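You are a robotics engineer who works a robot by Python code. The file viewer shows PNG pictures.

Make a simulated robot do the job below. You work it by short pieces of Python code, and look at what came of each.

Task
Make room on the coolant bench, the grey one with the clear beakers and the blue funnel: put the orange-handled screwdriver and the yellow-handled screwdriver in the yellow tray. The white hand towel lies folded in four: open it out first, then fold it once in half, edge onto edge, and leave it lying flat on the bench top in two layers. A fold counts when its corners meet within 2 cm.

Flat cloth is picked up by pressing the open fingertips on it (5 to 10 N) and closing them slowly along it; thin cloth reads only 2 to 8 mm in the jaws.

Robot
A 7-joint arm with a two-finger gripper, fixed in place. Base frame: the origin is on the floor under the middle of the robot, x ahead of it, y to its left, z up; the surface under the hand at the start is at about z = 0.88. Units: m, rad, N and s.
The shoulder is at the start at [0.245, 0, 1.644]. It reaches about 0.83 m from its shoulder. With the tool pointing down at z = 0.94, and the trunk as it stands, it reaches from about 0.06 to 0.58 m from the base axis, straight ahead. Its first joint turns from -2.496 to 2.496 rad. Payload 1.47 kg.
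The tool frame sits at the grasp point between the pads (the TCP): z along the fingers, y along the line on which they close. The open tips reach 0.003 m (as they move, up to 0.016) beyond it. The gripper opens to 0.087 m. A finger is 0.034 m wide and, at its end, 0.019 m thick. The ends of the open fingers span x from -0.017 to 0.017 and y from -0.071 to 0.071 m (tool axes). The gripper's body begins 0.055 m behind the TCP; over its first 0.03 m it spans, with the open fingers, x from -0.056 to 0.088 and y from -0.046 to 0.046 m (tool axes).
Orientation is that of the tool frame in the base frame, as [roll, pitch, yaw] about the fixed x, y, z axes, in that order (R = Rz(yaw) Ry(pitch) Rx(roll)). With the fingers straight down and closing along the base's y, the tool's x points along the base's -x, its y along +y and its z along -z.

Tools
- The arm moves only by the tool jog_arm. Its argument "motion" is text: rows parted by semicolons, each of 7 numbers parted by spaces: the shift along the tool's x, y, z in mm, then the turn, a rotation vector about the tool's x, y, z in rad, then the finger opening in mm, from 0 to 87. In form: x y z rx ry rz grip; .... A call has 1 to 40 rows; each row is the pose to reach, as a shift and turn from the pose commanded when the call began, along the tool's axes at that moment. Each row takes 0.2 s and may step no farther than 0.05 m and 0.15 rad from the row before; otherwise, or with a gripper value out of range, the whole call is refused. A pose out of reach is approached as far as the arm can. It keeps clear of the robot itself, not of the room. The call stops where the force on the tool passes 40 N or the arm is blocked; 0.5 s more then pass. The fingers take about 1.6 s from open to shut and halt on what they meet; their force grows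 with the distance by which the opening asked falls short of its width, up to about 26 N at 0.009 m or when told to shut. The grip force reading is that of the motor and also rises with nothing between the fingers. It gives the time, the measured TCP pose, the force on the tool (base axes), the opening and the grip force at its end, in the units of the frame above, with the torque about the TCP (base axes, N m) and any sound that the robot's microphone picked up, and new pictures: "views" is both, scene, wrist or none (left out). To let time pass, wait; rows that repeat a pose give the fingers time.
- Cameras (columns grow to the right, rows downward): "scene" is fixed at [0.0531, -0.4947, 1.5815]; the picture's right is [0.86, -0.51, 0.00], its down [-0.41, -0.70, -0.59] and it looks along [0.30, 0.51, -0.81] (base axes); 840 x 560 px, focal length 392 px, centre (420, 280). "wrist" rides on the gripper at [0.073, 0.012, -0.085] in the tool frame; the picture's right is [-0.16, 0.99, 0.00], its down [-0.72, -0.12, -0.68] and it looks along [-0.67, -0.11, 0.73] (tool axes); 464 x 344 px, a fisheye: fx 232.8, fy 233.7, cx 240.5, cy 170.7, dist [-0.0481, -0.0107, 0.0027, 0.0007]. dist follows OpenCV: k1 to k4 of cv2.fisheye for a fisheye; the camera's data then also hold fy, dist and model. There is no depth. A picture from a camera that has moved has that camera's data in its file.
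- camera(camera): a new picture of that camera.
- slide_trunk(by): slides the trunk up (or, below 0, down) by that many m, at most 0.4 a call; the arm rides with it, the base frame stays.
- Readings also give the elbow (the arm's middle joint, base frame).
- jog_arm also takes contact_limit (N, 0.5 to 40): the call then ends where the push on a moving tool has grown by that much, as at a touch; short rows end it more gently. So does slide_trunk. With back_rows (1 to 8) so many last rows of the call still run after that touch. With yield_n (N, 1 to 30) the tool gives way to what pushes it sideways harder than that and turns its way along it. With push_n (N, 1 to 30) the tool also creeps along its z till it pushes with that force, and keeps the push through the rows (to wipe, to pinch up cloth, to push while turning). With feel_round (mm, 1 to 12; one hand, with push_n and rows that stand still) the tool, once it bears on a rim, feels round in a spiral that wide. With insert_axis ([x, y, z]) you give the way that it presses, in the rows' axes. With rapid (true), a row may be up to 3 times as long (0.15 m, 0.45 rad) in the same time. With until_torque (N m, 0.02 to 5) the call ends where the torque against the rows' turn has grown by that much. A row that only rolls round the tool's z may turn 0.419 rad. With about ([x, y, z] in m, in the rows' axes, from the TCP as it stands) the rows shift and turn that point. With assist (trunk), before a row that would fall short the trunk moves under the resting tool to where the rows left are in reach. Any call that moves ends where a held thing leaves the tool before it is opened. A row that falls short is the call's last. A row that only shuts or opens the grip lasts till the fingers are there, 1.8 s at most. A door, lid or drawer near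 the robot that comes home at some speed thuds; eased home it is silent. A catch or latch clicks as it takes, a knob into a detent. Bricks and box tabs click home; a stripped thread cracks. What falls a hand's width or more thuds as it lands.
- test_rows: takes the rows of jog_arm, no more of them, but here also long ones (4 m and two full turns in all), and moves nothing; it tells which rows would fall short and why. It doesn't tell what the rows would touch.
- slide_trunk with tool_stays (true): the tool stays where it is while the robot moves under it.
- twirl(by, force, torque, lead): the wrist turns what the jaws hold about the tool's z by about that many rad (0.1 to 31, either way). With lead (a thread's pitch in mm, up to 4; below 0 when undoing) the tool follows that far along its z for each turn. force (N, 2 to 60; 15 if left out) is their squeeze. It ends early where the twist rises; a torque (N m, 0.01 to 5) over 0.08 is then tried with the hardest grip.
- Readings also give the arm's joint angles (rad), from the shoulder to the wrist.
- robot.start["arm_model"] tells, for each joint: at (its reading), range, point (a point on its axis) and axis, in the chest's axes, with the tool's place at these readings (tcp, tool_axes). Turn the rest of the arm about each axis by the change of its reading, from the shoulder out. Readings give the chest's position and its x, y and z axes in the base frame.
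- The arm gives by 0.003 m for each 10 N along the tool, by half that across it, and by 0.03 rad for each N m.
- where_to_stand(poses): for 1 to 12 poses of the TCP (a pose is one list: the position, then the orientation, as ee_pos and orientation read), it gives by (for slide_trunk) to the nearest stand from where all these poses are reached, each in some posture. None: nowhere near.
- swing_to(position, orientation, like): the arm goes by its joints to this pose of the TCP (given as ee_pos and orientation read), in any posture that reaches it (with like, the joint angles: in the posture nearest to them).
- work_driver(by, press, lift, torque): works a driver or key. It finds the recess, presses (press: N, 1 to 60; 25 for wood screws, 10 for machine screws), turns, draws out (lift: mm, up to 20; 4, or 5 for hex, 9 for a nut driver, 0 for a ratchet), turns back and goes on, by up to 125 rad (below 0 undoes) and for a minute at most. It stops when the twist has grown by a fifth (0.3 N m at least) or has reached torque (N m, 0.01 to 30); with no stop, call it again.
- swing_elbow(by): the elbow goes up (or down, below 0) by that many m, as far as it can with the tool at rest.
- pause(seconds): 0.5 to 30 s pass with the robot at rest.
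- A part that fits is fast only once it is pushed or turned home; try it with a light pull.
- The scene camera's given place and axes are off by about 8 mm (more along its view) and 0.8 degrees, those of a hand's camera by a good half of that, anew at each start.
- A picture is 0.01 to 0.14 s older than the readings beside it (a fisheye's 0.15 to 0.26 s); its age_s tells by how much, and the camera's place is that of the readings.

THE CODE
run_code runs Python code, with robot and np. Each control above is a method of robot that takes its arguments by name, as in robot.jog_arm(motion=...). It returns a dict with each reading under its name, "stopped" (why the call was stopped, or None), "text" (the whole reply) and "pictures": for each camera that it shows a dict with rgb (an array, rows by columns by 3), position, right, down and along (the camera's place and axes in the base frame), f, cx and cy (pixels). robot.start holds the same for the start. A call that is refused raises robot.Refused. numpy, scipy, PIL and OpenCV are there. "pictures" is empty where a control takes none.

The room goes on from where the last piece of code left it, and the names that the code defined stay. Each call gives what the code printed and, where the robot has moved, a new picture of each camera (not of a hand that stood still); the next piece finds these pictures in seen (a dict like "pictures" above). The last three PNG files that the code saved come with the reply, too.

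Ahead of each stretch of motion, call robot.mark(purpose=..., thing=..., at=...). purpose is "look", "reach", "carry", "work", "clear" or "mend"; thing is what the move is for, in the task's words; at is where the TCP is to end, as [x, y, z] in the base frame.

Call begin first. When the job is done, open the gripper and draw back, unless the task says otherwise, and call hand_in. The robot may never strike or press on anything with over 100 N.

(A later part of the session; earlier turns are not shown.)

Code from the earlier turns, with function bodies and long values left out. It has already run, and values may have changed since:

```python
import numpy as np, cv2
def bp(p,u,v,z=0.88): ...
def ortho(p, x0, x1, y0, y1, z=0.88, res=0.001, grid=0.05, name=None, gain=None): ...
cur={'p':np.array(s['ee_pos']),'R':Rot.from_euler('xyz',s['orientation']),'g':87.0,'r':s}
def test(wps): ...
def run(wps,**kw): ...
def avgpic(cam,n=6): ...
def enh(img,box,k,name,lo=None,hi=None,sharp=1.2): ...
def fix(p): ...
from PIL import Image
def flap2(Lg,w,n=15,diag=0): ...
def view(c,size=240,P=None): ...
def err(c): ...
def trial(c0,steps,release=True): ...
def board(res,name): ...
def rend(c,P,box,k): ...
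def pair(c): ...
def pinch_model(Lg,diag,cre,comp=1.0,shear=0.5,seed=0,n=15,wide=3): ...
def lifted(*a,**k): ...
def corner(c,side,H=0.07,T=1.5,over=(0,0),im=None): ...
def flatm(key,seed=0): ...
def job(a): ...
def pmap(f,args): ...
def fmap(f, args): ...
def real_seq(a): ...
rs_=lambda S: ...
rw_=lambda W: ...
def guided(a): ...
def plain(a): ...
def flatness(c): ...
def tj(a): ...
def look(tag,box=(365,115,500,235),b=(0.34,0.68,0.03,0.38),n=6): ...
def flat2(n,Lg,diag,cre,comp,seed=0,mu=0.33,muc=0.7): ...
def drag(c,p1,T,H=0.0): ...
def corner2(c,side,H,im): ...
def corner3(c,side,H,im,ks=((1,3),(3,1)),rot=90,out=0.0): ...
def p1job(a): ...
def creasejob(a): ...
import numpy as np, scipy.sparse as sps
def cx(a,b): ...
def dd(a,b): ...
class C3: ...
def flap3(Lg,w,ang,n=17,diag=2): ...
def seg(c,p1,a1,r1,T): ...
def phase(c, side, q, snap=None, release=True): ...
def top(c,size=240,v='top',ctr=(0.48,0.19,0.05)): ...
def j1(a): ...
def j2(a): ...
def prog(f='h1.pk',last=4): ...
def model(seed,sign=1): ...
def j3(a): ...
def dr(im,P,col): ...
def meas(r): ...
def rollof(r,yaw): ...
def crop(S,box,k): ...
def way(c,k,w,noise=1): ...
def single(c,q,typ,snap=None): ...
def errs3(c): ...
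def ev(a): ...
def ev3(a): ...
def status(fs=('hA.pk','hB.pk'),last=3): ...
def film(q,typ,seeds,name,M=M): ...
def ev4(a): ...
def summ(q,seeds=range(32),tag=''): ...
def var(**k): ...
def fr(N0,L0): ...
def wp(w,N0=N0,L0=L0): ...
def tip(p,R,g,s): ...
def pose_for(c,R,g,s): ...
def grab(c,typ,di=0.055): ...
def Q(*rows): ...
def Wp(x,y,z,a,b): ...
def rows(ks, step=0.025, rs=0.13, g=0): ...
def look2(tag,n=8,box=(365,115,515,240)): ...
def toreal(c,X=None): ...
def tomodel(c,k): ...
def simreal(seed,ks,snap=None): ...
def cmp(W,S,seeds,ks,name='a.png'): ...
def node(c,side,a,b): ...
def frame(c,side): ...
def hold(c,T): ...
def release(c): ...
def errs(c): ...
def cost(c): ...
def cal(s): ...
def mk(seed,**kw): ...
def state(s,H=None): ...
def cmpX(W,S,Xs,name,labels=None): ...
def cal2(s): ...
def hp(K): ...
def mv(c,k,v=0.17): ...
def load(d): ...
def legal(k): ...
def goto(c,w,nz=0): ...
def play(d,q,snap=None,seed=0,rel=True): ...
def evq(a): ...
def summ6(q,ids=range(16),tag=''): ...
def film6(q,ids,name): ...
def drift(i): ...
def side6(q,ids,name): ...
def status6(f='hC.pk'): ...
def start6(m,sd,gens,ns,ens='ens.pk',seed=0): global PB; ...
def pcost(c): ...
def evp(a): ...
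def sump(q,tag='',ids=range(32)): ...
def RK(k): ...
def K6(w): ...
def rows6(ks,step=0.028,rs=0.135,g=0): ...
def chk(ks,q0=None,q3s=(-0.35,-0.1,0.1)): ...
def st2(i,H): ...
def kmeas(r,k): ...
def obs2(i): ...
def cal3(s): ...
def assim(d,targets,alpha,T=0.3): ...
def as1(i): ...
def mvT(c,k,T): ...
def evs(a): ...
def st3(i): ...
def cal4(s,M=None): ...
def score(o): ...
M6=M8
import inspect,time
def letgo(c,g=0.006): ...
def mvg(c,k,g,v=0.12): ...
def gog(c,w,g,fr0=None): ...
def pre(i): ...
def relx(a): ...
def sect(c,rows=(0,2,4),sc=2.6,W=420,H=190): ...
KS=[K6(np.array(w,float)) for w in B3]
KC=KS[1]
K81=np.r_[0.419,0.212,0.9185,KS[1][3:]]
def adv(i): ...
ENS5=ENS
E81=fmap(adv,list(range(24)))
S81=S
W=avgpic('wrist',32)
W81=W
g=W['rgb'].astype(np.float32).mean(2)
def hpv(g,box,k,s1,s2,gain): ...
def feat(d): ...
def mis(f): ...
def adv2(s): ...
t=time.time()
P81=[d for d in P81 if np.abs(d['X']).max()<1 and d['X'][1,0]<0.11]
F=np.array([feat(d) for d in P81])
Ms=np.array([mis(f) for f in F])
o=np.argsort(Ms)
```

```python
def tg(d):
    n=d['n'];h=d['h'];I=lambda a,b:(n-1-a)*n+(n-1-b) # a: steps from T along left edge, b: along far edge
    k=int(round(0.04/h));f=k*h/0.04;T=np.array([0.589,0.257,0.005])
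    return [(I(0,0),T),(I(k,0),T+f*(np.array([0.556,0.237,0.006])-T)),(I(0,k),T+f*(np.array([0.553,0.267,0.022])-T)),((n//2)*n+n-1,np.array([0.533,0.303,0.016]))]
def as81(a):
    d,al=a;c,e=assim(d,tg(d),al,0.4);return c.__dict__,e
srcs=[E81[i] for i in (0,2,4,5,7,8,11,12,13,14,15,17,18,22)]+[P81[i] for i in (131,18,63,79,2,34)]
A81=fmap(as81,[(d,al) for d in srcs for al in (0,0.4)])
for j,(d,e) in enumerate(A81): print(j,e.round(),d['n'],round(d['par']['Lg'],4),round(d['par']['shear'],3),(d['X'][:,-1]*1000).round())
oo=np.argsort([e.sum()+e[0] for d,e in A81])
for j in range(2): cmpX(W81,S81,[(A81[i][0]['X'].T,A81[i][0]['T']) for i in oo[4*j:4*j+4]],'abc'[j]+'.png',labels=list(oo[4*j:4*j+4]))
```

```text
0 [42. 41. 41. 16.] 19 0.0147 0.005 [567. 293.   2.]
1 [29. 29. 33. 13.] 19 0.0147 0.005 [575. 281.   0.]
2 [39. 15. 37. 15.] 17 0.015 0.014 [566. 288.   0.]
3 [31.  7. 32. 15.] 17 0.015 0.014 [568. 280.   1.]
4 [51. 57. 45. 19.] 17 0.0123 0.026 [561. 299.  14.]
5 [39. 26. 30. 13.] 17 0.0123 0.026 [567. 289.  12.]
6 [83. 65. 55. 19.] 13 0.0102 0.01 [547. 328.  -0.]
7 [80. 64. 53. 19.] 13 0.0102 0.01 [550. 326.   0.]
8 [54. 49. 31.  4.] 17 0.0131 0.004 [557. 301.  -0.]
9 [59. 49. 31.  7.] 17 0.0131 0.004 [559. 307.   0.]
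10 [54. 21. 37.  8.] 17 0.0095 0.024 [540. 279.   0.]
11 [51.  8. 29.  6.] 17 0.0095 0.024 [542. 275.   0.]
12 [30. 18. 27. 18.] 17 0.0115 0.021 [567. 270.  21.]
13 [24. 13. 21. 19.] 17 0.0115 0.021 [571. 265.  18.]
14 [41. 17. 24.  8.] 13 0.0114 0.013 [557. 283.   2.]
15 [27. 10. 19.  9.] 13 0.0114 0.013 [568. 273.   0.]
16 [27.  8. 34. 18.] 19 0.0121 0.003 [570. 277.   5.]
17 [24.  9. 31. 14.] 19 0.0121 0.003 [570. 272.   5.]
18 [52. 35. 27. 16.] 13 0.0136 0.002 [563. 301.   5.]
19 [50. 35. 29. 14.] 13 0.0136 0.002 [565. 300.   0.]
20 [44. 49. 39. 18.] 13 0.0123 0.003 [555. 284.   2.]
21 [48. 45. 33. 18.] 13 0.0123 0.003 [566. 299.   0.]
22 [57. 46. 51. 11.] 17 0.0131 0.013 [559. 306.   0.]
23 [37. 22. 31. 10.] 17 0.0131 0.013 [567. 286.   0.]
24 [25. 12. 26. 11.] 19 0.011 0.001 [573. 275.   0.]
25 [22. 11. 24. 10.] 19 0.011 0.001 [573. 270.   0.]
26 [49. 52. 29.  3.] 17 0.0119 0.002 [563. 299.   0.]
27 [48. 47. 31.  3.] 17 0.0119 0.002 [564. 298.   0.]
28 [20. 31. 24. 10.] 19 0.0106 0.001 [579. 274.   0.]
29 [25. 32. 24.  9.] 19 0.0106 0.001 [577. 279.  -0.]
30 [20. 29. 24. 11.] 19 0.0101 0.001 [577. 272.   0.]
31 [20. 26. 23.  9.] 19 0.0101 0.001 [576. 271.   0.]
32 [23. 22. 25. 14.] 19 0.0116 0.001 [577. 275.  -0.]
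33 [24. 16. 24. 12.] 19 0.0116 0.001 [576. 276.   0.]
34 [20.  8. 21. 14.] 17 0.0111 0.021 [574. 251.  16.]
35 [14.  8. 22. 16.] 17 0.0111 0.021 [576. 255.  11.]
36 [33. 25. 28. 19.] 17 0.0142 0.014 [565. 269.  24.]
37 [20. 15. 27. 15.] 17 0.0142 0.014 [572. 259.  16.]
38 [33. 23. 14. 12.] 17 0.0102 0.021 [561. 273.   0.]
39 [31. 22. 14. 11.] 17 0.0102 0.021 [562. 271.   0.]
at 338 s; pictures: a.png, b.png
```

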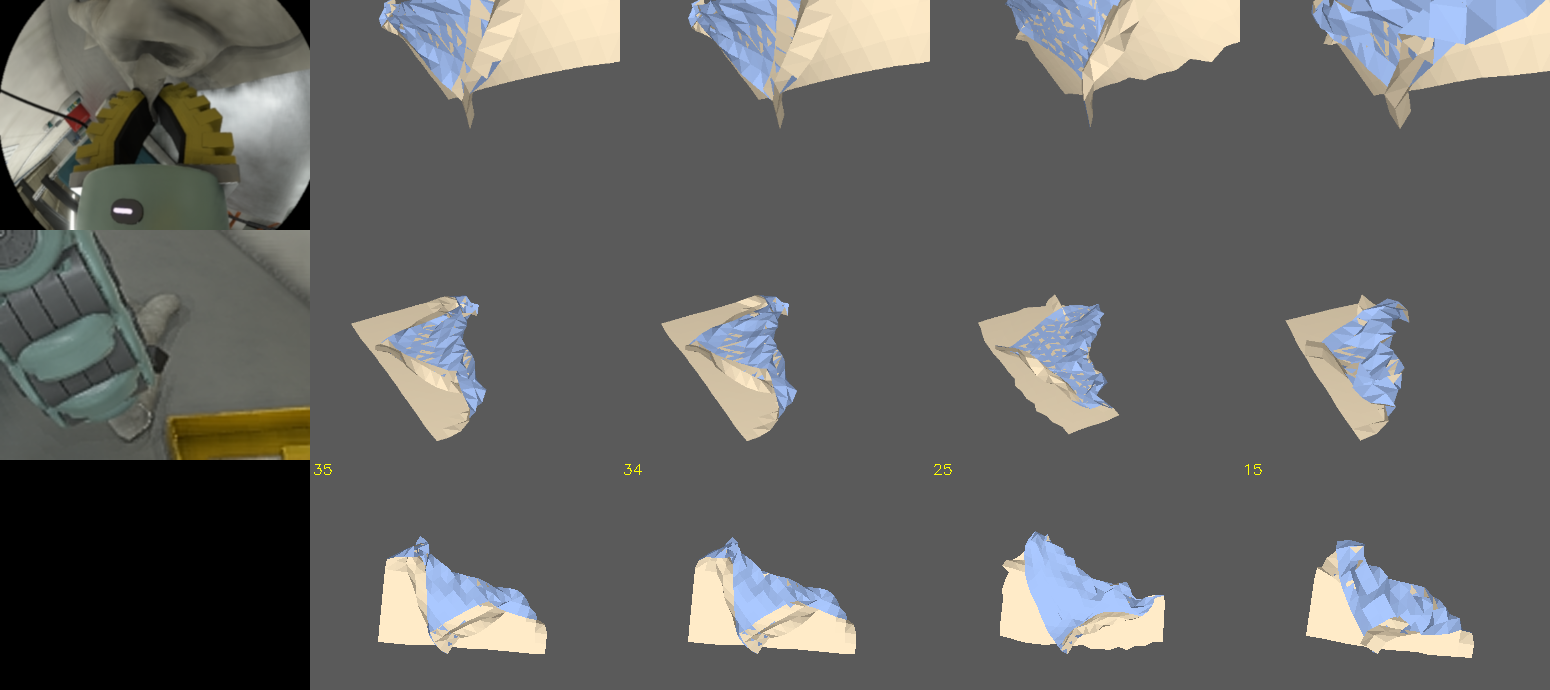

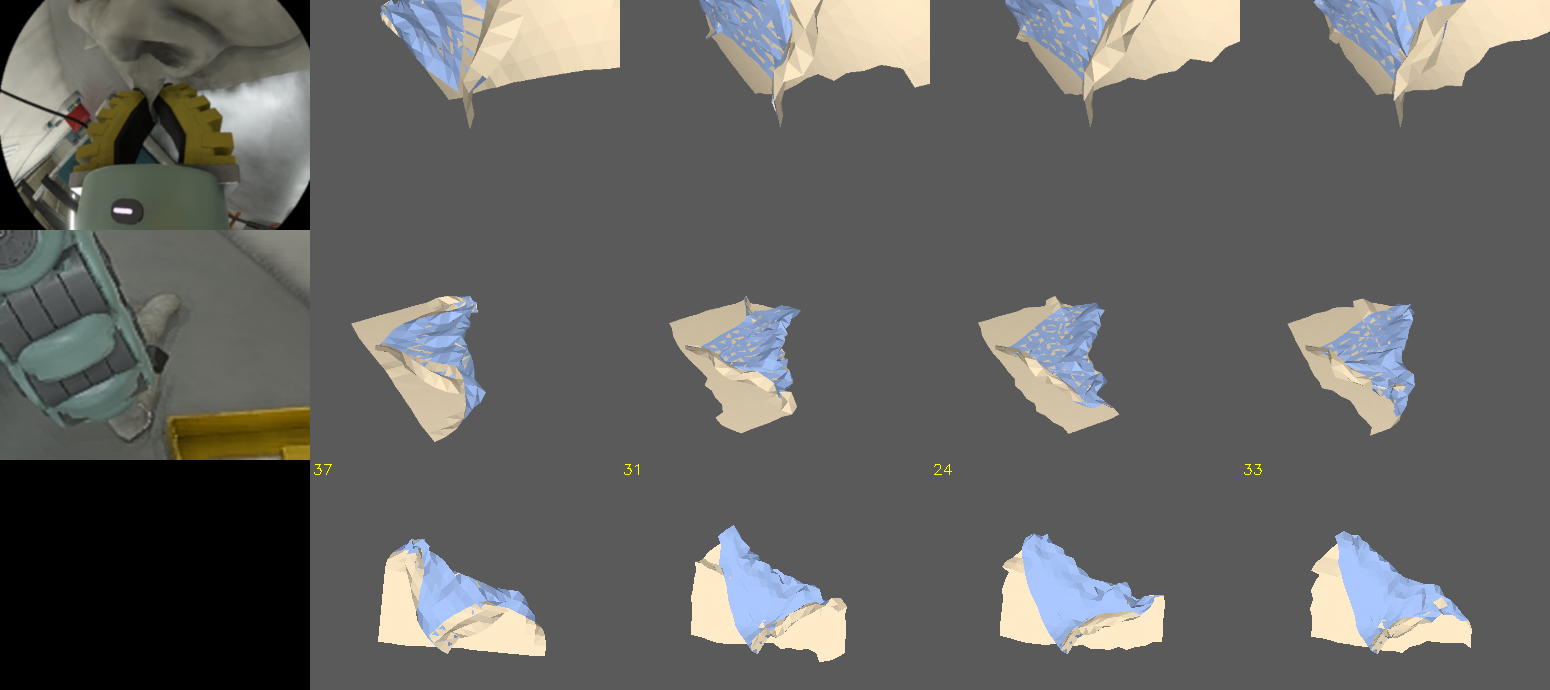

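```python
ENS=[A81[i][0] for i in (15,14,35,34,25,37,31,33,13,17,3,1,23,39,11,5)]+[P81[i] for i in (135,44,64,63)]
end=[(3,55,25,175,-15,-28)]
CC={'C1':[(7,64,23,168,0,-34)]+end,
'C2':[(-30,140,34,150,-15,-37),(-12,90,28,168,0,-34)]+end,
'C3':[(-50,145,34,150,-15,-37),(-22,90,28,168,0,-34)]+end,
'C4':[(-20,170,40,150,-15,-37),(-15,95,28,168,0,-34)]+end,
'C5':[(-25,135,70,150,-15,-37),(-10,85,40,168,0,-34)]+end,
'C6':[(-25,110,28,160,-10,-37),(-20,70,25,170,0,-34)]+end}
for k,q in CC.items():
    R=summ6(q,range(20),k);E=np.array([r[0] for r in R]);print('  Tx',E[:,2].round().astype(int),'\n  Ty',E[:,3].round().astype(int),'\n  Rx',E[:,0].round().astype(int),'\n  Ry',E[:,1].round().astype(int))
```

```text
C1 cost 95 flip 1 / 20 in20 0 Tmean [34.  4.] sd [0. 0.] lipopen 0 mid 19.0
  Tx [ 97 101 109 120 107 121  96 110  76  83  92  55  76  46  91  68 135  34
 129 109] 
  Ty [27 18 42 65 26 46 17 28 31 12 27 -1 32 24 23 23 83  4 80 49] 
  Rx [  3   7  -6   1  -1  -5   6  10  -4   2  -1  12  -1 -14  13 -11  14 -26
  14  -1] 
  Ry [ 90  99 114 107  85 123  73  94  88 106  90  51  88  96  93 101  98   7
  85  62]
C2 cost 91 flip 6 / 20 in20 0 Tmean [31.  7.] sd [6. 8.] lipopen 0 mid 28.0
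  Tx [110 100 111 114 114  86  81 109  43  57  96  34  23  30  76  28 137  28
  57 115] 
  Ty [ 21   9  43  63  18  24 -18  26   7  -1  15  -7  17  14  26   9 104   1
  72  20] 
  Rx [  6   8 -11  -9  32 -21   2  -4 -25  -8  -8 -27  -9 -22  -2 -24  17 -29
   9   2] 
  Ry [100 101 119 119 106 111  88  90 102 109 110  35  81 106  91  94 103   8
  24 110]
C3 cost 94 flip 8 / 20 in20 1 Tmean [24.  7.] sd [13. 12.] lipopen 0 mid 35.0
  Tx [119  82  97  87  96  81  81   4  37  38 105  29  31  32  59  20 110   3
  50 -84] 
  Ty [ 21  30  54  42  23  25   8  22  10  -4  14 -14  20  19  21   7  51  -3
  80  25] 
  Rx [ -9   1 -20 -12  -7 -21  -7 -16 -28 -19  -2 -39 -11 -33 -19 -33  10   5
  12  42] 
  Ry [121  78 110 105  98 110  93  93 100 100 121  41  85 106  92  99 108  86
  35  20]
C4 cost 102 flip 8 / 20 in20 0 Tmean [36.  7.] sd [9. 9.] lipopen 0 mid 34.0
  Tx [127 101  66 119  90  43  -8 135  42  46  44  32  25  57  52  30 144  23
  99  18] 
  Ty [  21   15   37   65   15   13   59   27    9   -2   10  -12   16   30
   11   15   96    5   58 -112] 
  Rx [  7   3 -24 -19   6 -30  -6 -15 -26  -6 -17 -34 -11 -26 -16 -24   8  17
  -8   3] 
  Ry [121  95 103 117  87 101  52  68 102 115  89  40  82 103 113  95 123  93
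  72  98]
C5 cost 98 flip 6 / 20 in20 1 Tmean [23.  7.] sd [17. 14.] lipopen 0 mid 37.0
  Tx [110 100 101  30 102  56  95  -4  42  68 109  32  37  41  67  24 129   5
  93  82] 
  Ty [ 22   9  51  42  20  31   6  25  12   7  17 -14  22  30  25   3 116  -7
  58   6] 
  Rx [  5   6 -17 -28 -11 -28 -18  36 -26 -12  -2 -39   2 -29 -27 -52  13   8
 -14  41] 
  Ry [ 99  99 113 107 105 101 117  60  99 114 119  42 103 104 102 111 125  91
  79  43]
C6 cost 87 flip 5 / 20 in20 0 Tmean [35. 12.] sd [ 7. 13.] lipopen 0 mid 32.0
  Tx [ 80  71  77  54  99  83   4  75  55  59  52  32  40  37  51  41 112  23
  50  84] 
  Ty [40 32 46 38 28 28 85 34 23  1 13 -7 24 20 20 23 53  0 75 28] 
  Rx [ -3  -2 -23 -27  10 -19 -21 114 -27 -18 -14 -36 -12 -26 -16 -26  14 -34
  19  16] 
  Ry [ 80  75 103  96  72 110  65  22  99 103  87  36  85 103  85  90  97   9
  45  80]
at 338 s; pictures: none, as the robot has not moved
```

```python
film6(CC['C1'],[0,1,2,4,5,8],'a.png');film6(CC['C6'],[0,1,2,4,5,8],'b.png')
```

```text
[array([ 3., 90., 97., 27., -3., -5.]), array([  7.,  99., 101.,  18.,  -2.,  -0.]), array([ -6., 114., 109.,  42., -23.,   3.]), array([ -1.,  85., 107.,  26., -35.,   2.]), array([ -5., 123., 121.,  46., -29.,   9.]), array([-4., 88., 76., 31., -8., -5.])]
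[array([-3., 80., 80., 40., -2., -5.]), array([-2., 75., 71., 32., -1., -5.]), array([-23., 103.,  77.,  46., -35.,  -1.]), array([ 10.,  72.,  99.,  28., -31.,   1.]), array([-19., 110.,  83.,  28., -35.,   4.]), array([-27.,  99.,  55.,  23., -36.,  -1.])]
at 338 s; pictures: a.png, b.png
```

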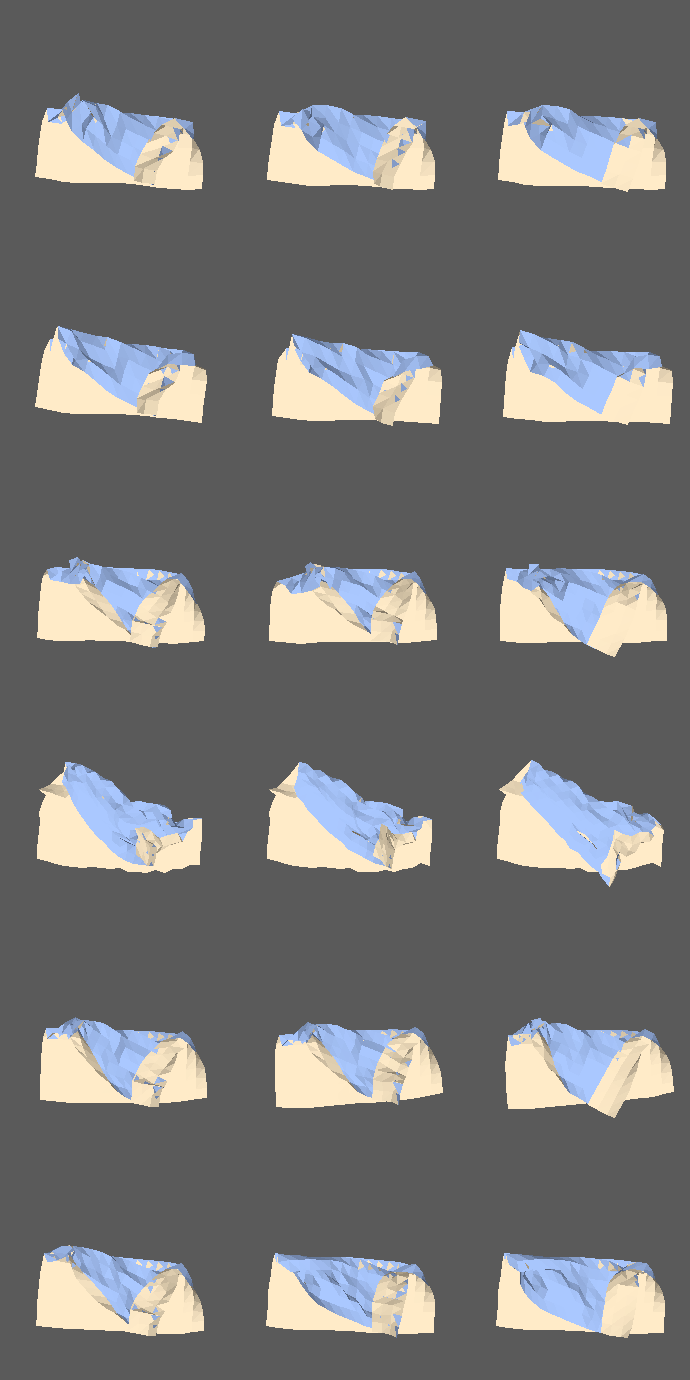

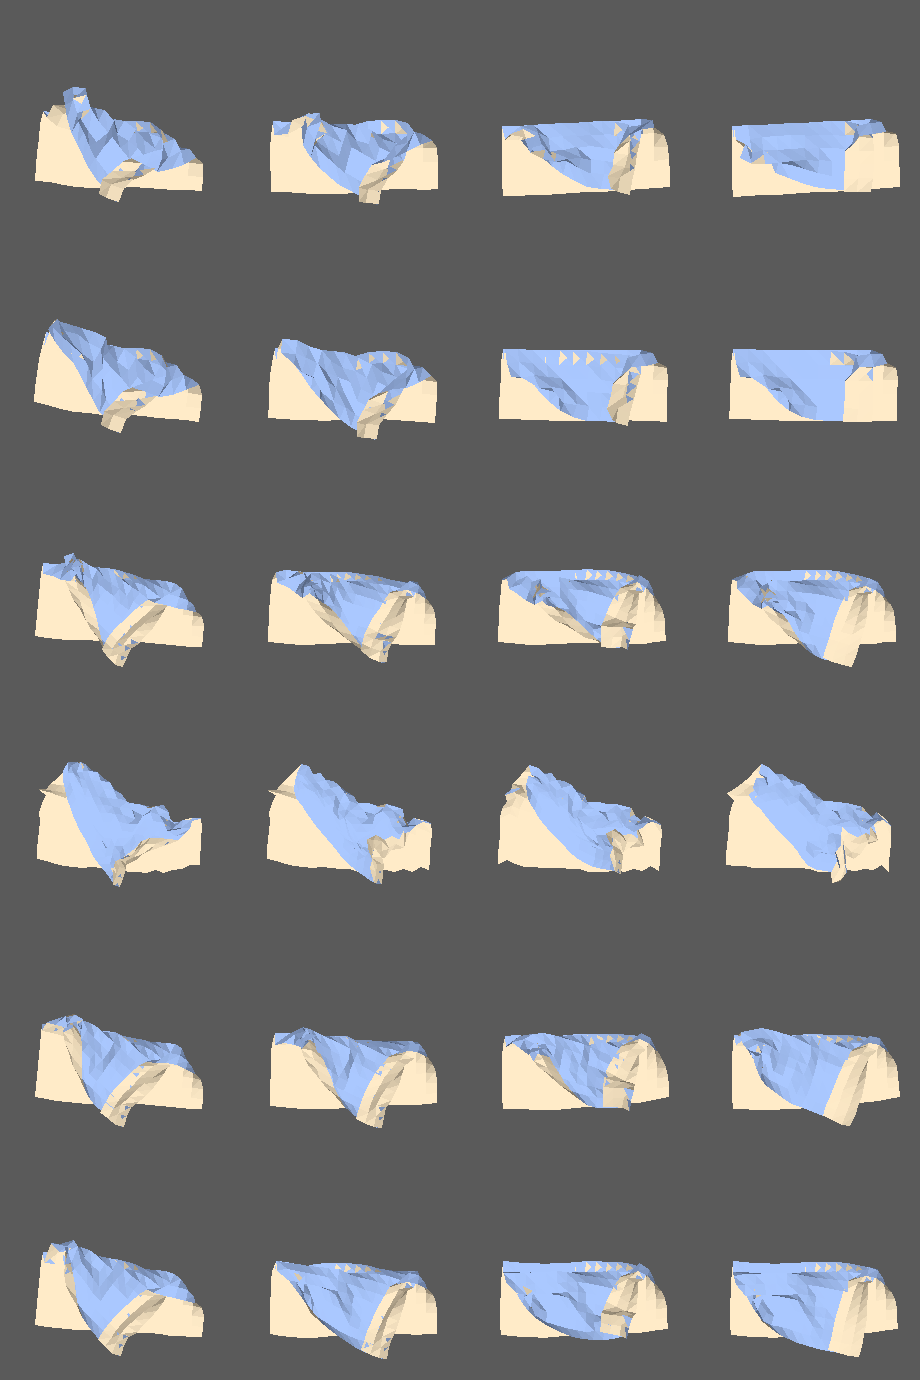

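```python
kn=np.r_[cur['p'],KC[3:]]
K2=K6(np.array((-10,103,31,157,-10,-36),float));print(K2)
rw=rows6([kn,K2],step=0.014);print(len(rw),test(rw))
r=run(rw);KC=K2
look2(82,n=12)
```

```text
[  0.41010737   0.18140275   0.913      157.         -10.
 -36.        ]
3 every row is in reach
{'stopped': None, 'time': 339.4, 'ee_pos': [0.4089, 0.1818, 0.9118], 'orientation': [-2.493, 0.08, -0.366], 'wrist_force': [0.0, 0.4, -0.6], 'opening': 0.0021, 'gripper_force': 7.1, 'elbow': [0.3541, -0.0731, 1.1696], 'joint angles': [-1.395, -0.199, 0.41, 0.4, 0.604, -0.117, -1.159], 'chest position': [-0.0007, 0.0004, 1.4673]}
['ft_torque: [0.01, 0.02, -0.02]', "joints allow a turn about the tool's z of: [4.363, -3.665]"]
at 339 s; pictures: scene, wrist, a.png, c.png, b.png
```

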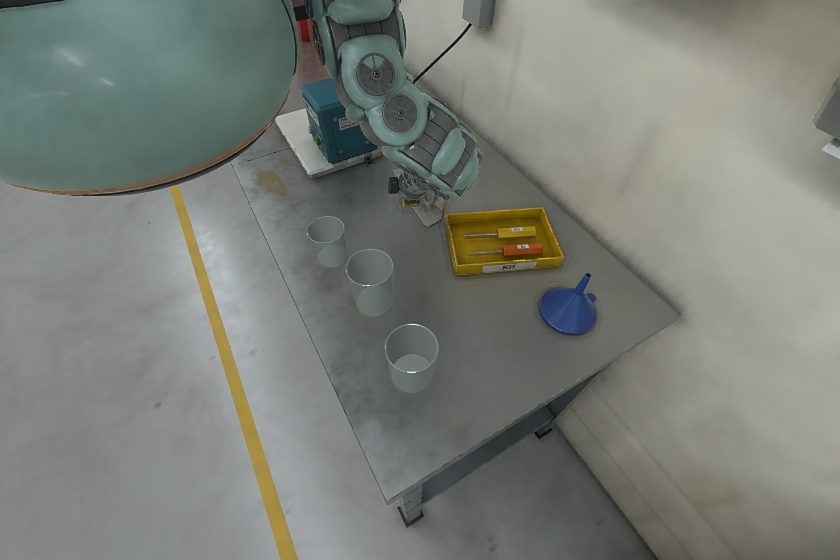

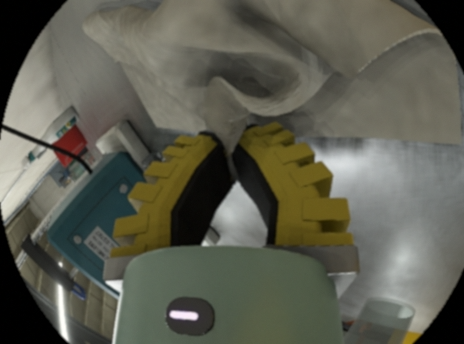

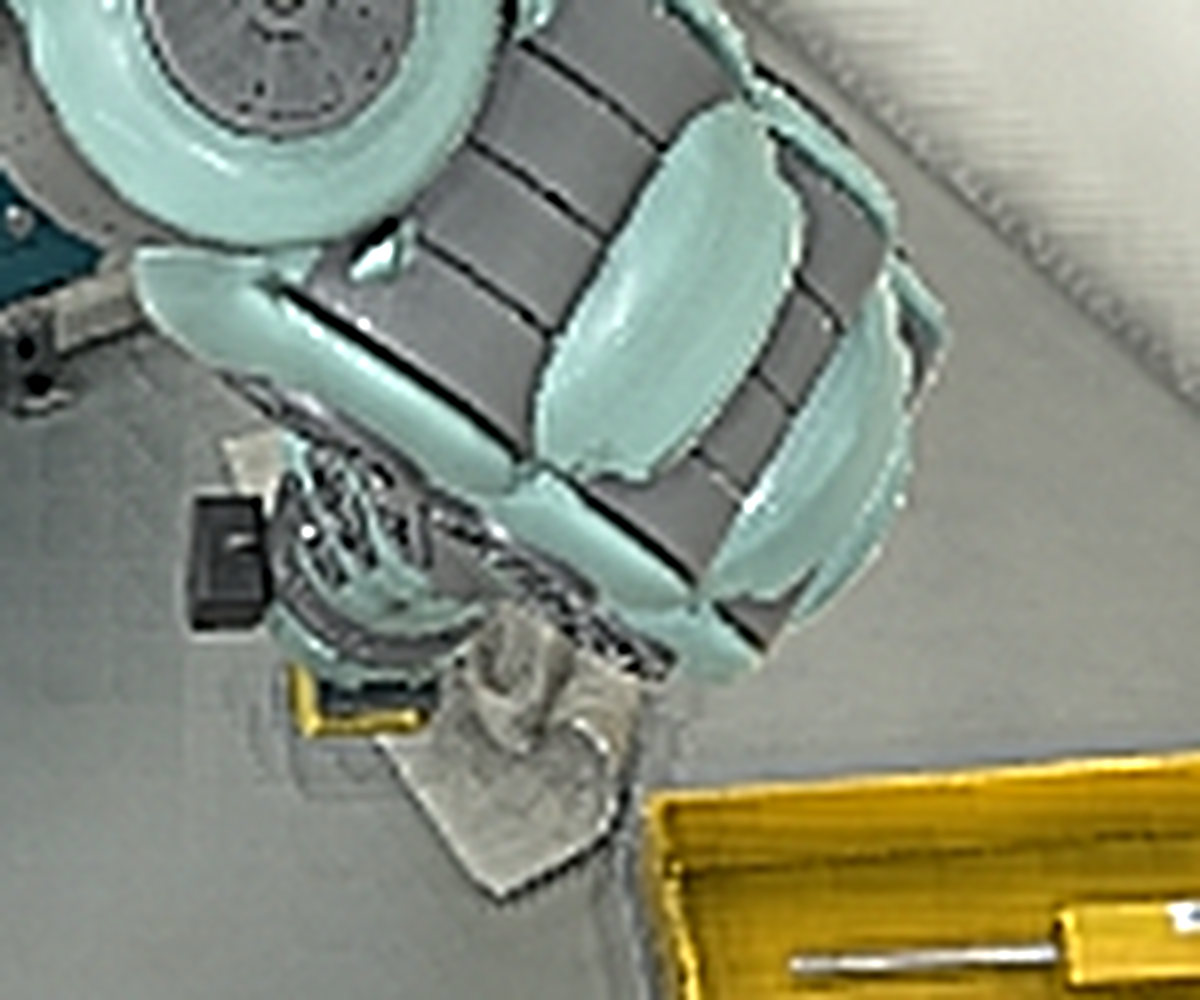

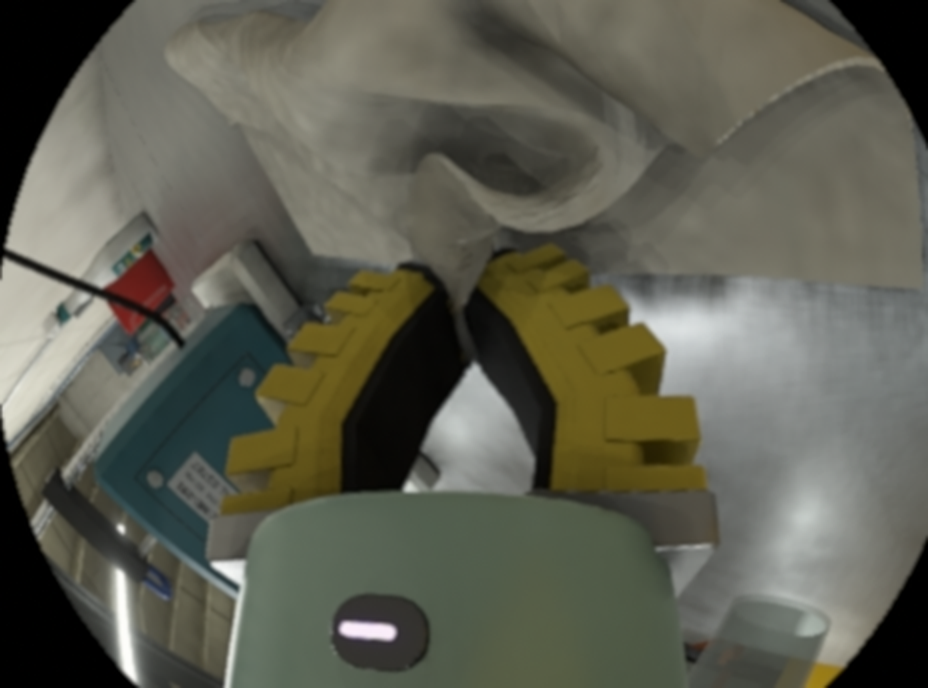

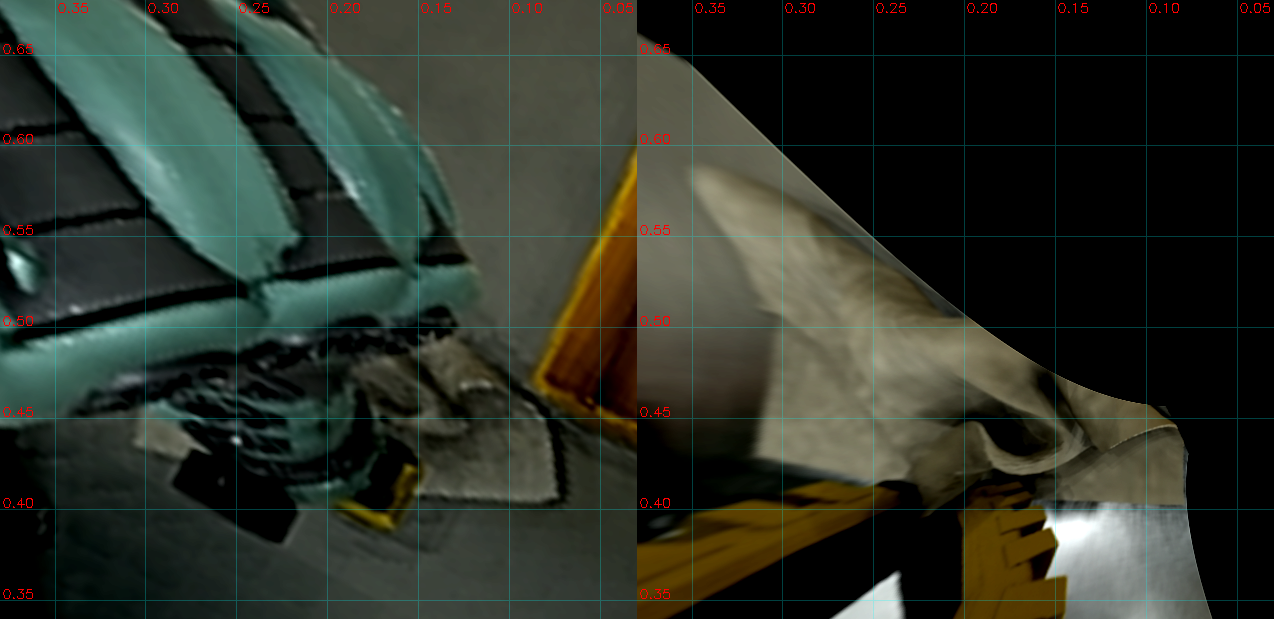

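```python
W=avgpic('wrist',32);W82=W
g=W['rgb'].astype(np.float32).mean(2)
Image.fromarray(hpv(g,(70,0,240,140),7,0.5,3,10)).save('a.png')
enh(W['rgb'],(70,0,240,140),7,'b.png',sharp=0.6)
Wf=fix(W82);print(Wf['position'])
for uv in [(83,26),(95,14),(130,5),(100,42),(118,62),(155,127)]:
    print(uv,[bp(Wf,*uv,z=z)[:2].round(3) for z in (0.883,0.895,0.905,0.915)])
```

```text
[0.45987714 0.09417067 0.96360851]
(83, 26) [array([0.585, 0.343]), array([0.566, 0.306]), array([0.551, 0.275]), array([0.535, 0.244])]
(95, 14) [array([0.566, 0.293]), array([0.551, 0.264]), array([0.537, 0.239]), array([0.524, 0.214])]
(130, 5) [array([0.527, 0.231]), array([0.517, 0.21 ]), array([0.509, 0.193]), array([0.5  , 0.177])]
(100, 42) [array([0.543, 0.319]), array([0.53 , 0.286]), array([0.52 , 0.258]), array([0.51, 0.23])]
(118, 62) [array([0.507, 0.305]), array([0.5  , 0.274]), array([0.494, 0.247]), array([0.488, 0.221])]
(155, 127) [array([0.43 , 0.318]), array([0.434, 0.285]), array([0.438, 0.257]), array([0.442, 0.229])]
at 339 s; pictures: a.png, b.png
```

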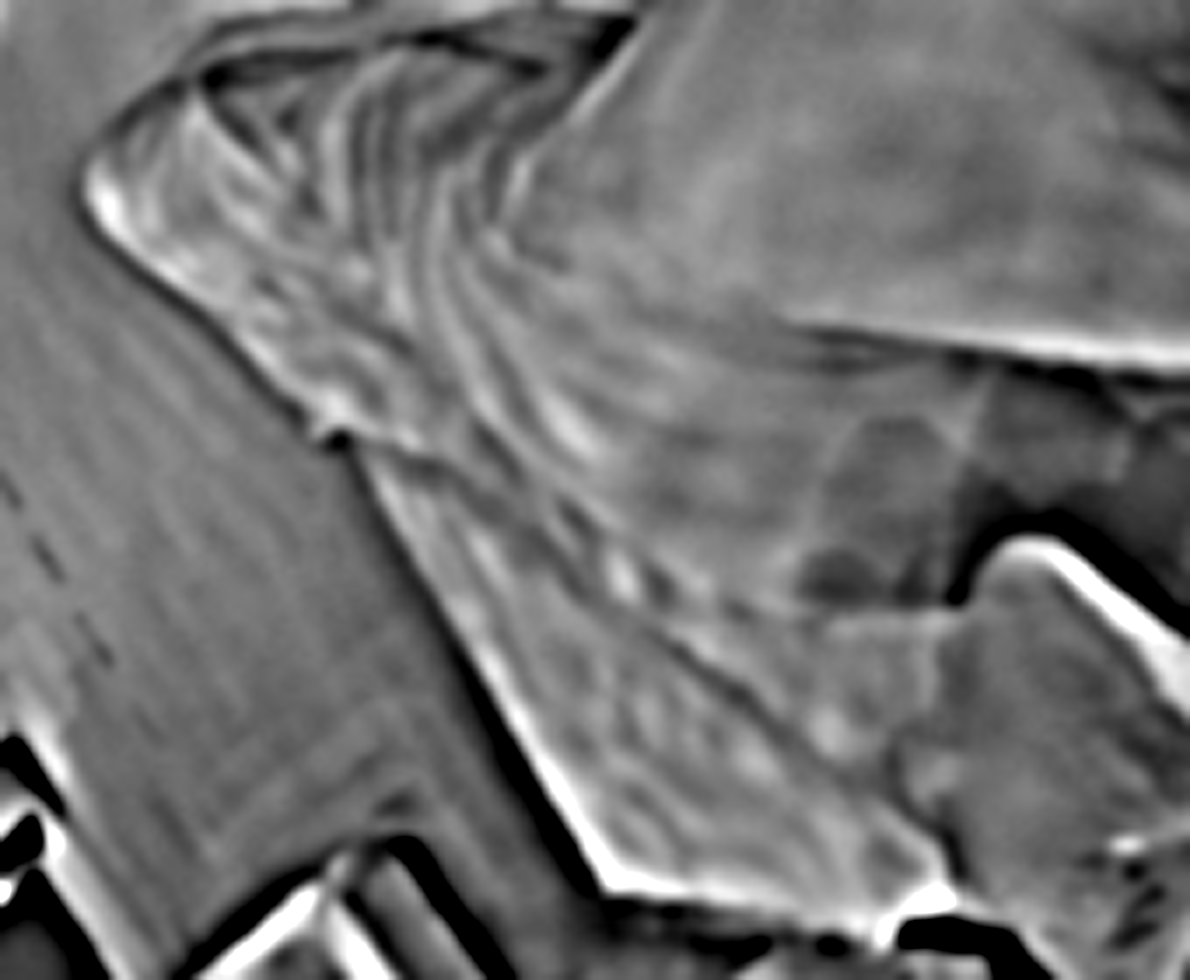

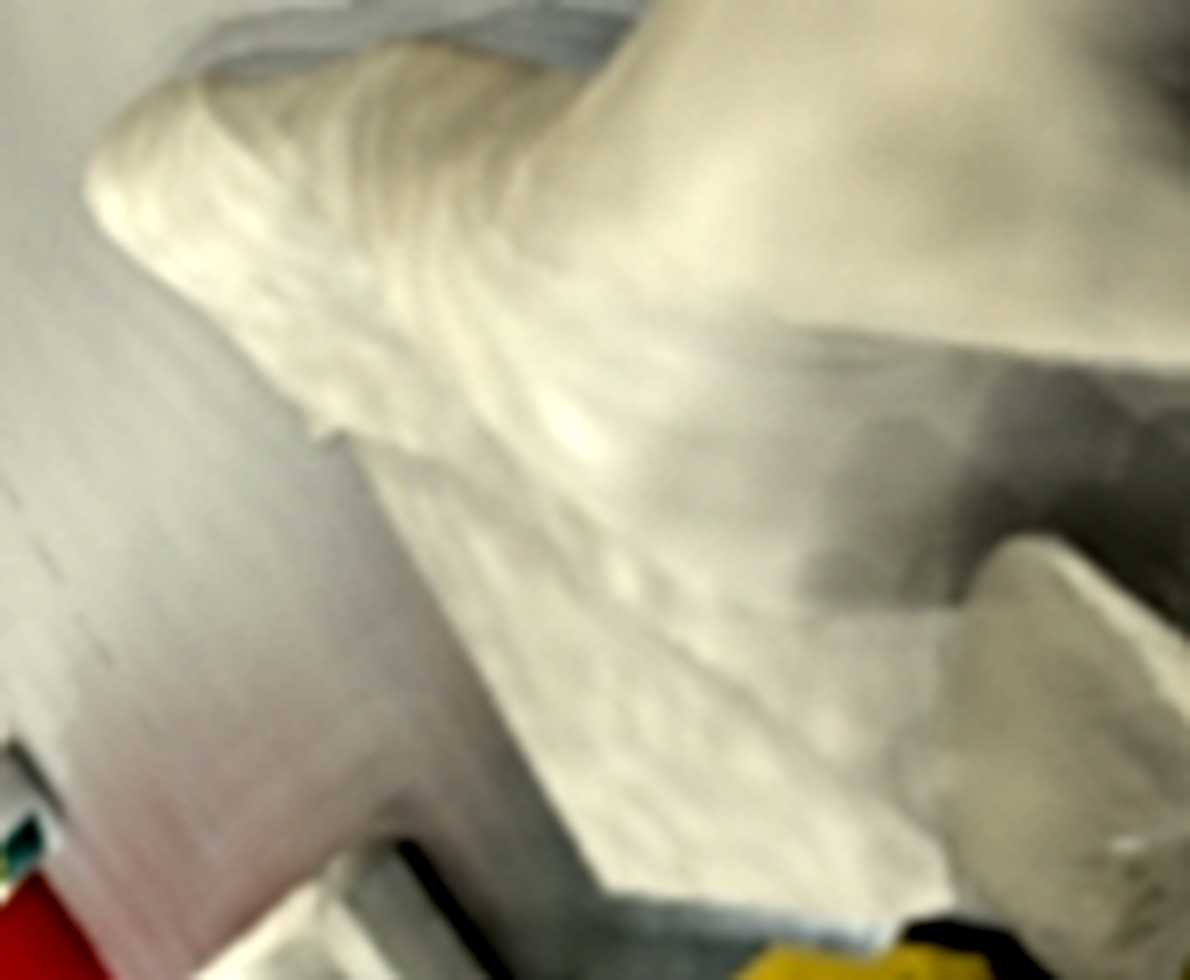

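```python
kn=np.r_[cur['p'],KC[3:]]
K3=K6(np.array((-12,76,28,167,-10,-33),float));print(K3)
rw=rows6([kn,K3],step=0.012);print(len(rw),test(rw))
r=run(rw);KC=K3
look2(83,n=16)
g=W83['rgb'].astype(np.float32).mean(2)
Image.fromarray(hpv(g,(50,0,240,150),6,0.5,3,8)).save('b.png')
```

```text
[ 4.04452296e-01  1.54925968e-01  9.11349193e-01  1.67000000e+02
 -1.00000000e+01 -3.30000000e+01]
3 every row is in reach
{'stopped': None, 'time': 340.5, 'ee_pos': [0.4029, 0.1534, 0.9096], 'orientation': [-2.542, -0.036, -0.235], 'wrist_force': [0.2, 0.4, -0.6], 'opening': 0.0021, 'gripper_force': 6.9, 'elbow': [0.3556, -0.0881, 1.1828], 'joint angles': [-1.374, -0.229, 0.447, 0.421, 0.527, -0.127, -1.19], 'chest position': [-0.0007, 0.0004, 1.4673]}
['ft_torque: [0.02, -0.01, -0.02]', "joints allow a turn about the tool's z of: [4.189, -3.491]"]
at 341 s; pictures: scene, wrist, a.png, c.png, b.png
```

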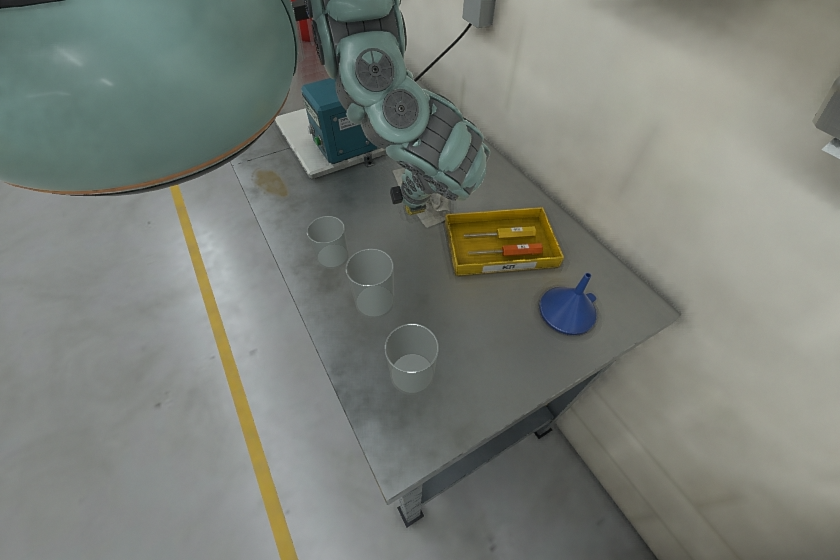

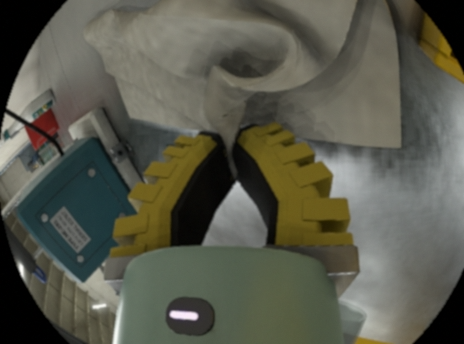

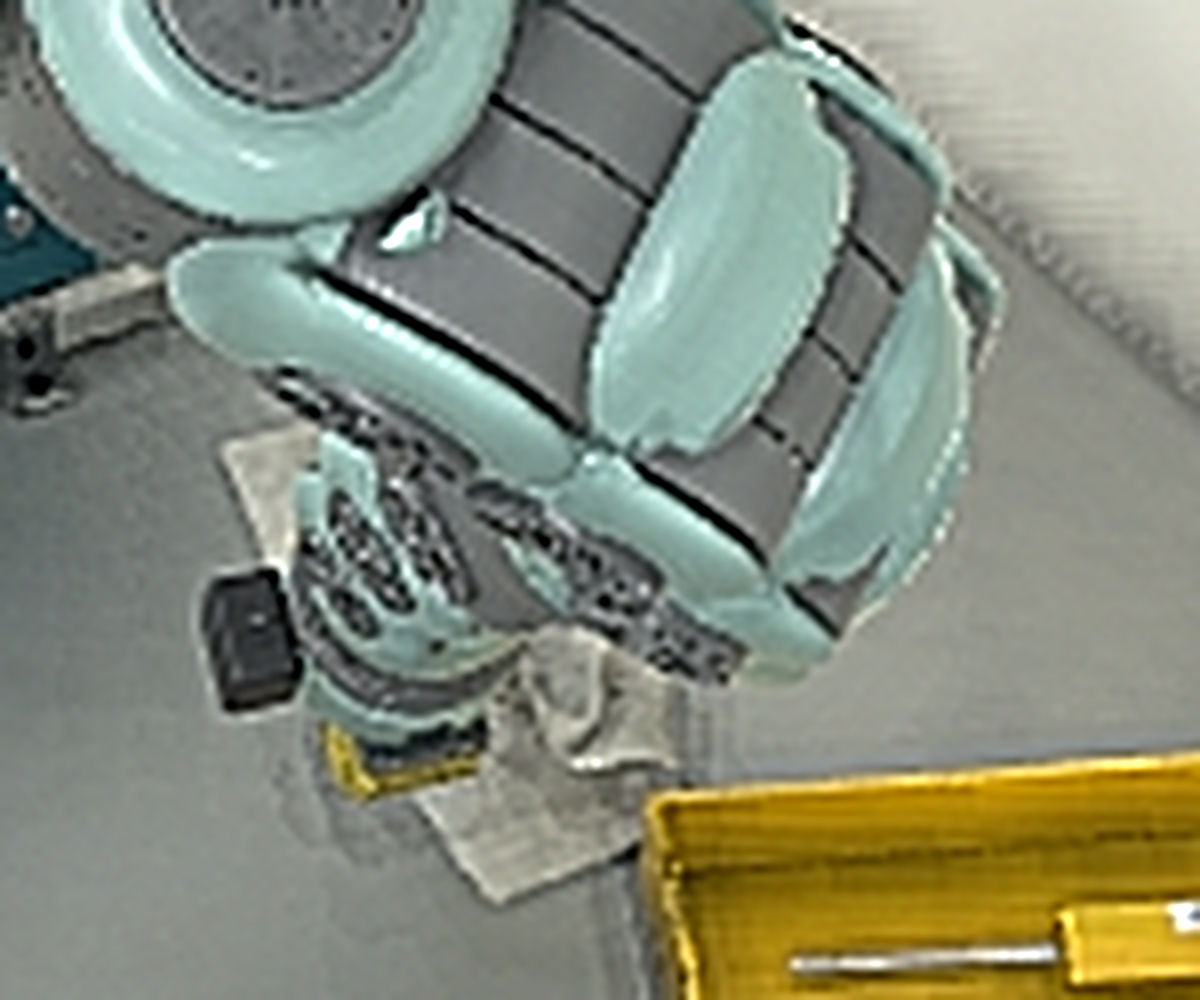

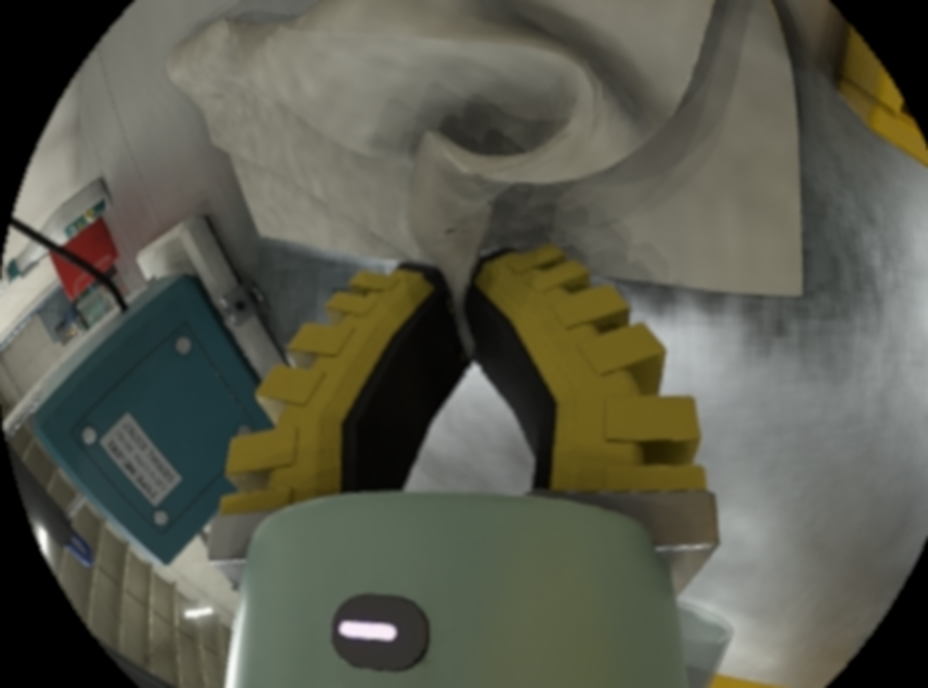

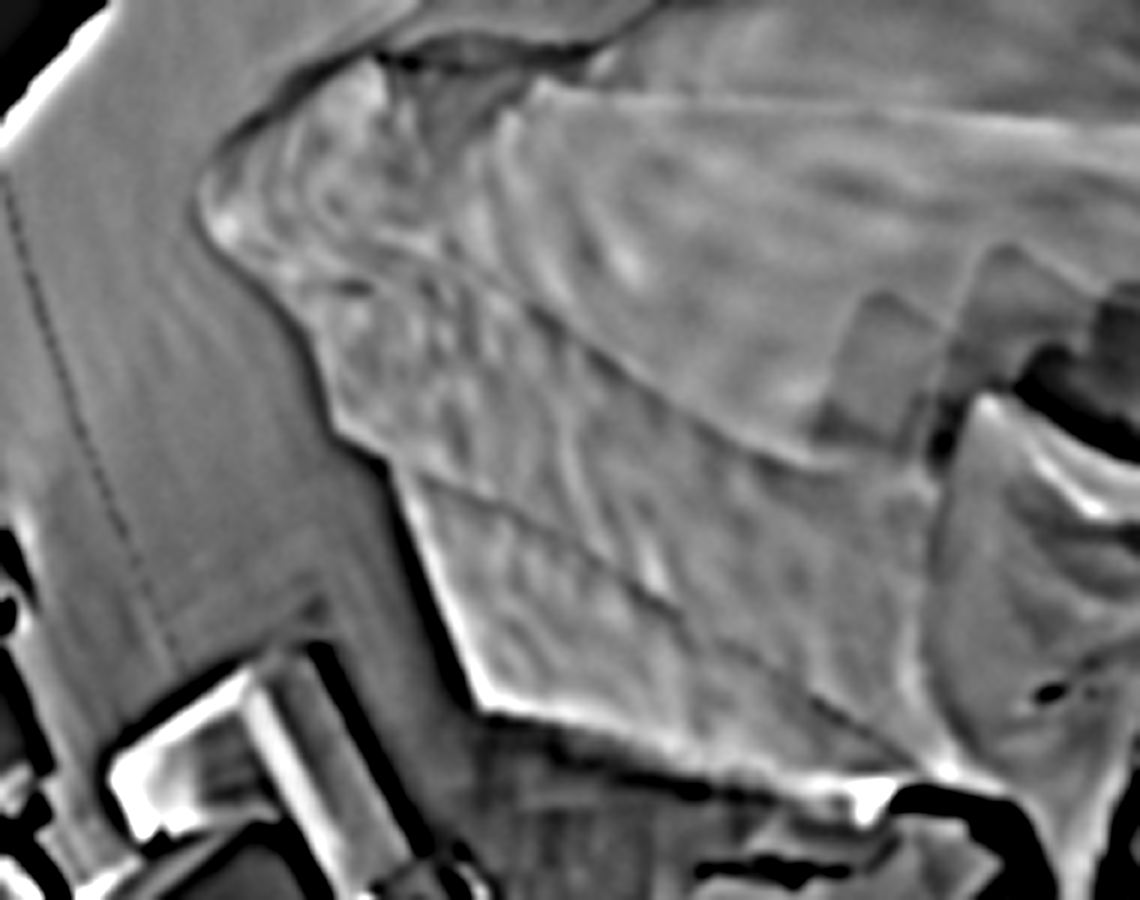

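```python
Wf=fix(W83);print(Wf['position'])
for nm,uv in dict(T=(105.5,72),L=(130,118),N=(401,147),blob=(84,35),kink=(101,54),fe=(163,101)).items():
    print(nm,uv,[bp(Wf,*uv,z=z)[:2].round(3) for z in (0.883,0.886,0.895,0.905)])
o=ortho(Wf,0.36,0.62,0.03,0.38,z=0.884,res=0.0003,gain=(70,170));Image.fromarray(o).save('a.png')
```

```text
[0.46061369 0.07884281 0.97451935]
T (105.5, 72) [array([0.489, 0.322]), array([0.488, 0.314]), array([0.485, 0.29 ]), array([0.482, 0.263])]
L (130, 118) [array([0.429, 0.313]), array([0.43 , 0.306]), array([0.433, 0.283]), array([0.437, 0.257])]
N (401, 147) [array([0.404, 0.079]), array([0.406, 0.079]), array([0.412, 0.079]), array([0.418, 0.079])]
blob (84, 35) [array([0.551, 0.344]), array([0.548, 0.335]), array([0.539, 0.309]), array([0.529, 0.28 ])]
kink (101, 54) [array([0.509, 0.313]), array([0.508, 0.306]), array([0.503, 0.283]), array([0.498, 0.257])]
fe (163, 101) [array([0.437, 0.235]), array([0.438, 0.23 ]), array([0.44 , 0.214]), array([0.443, 0.197])]
at 341 s; pictures: a.png
```

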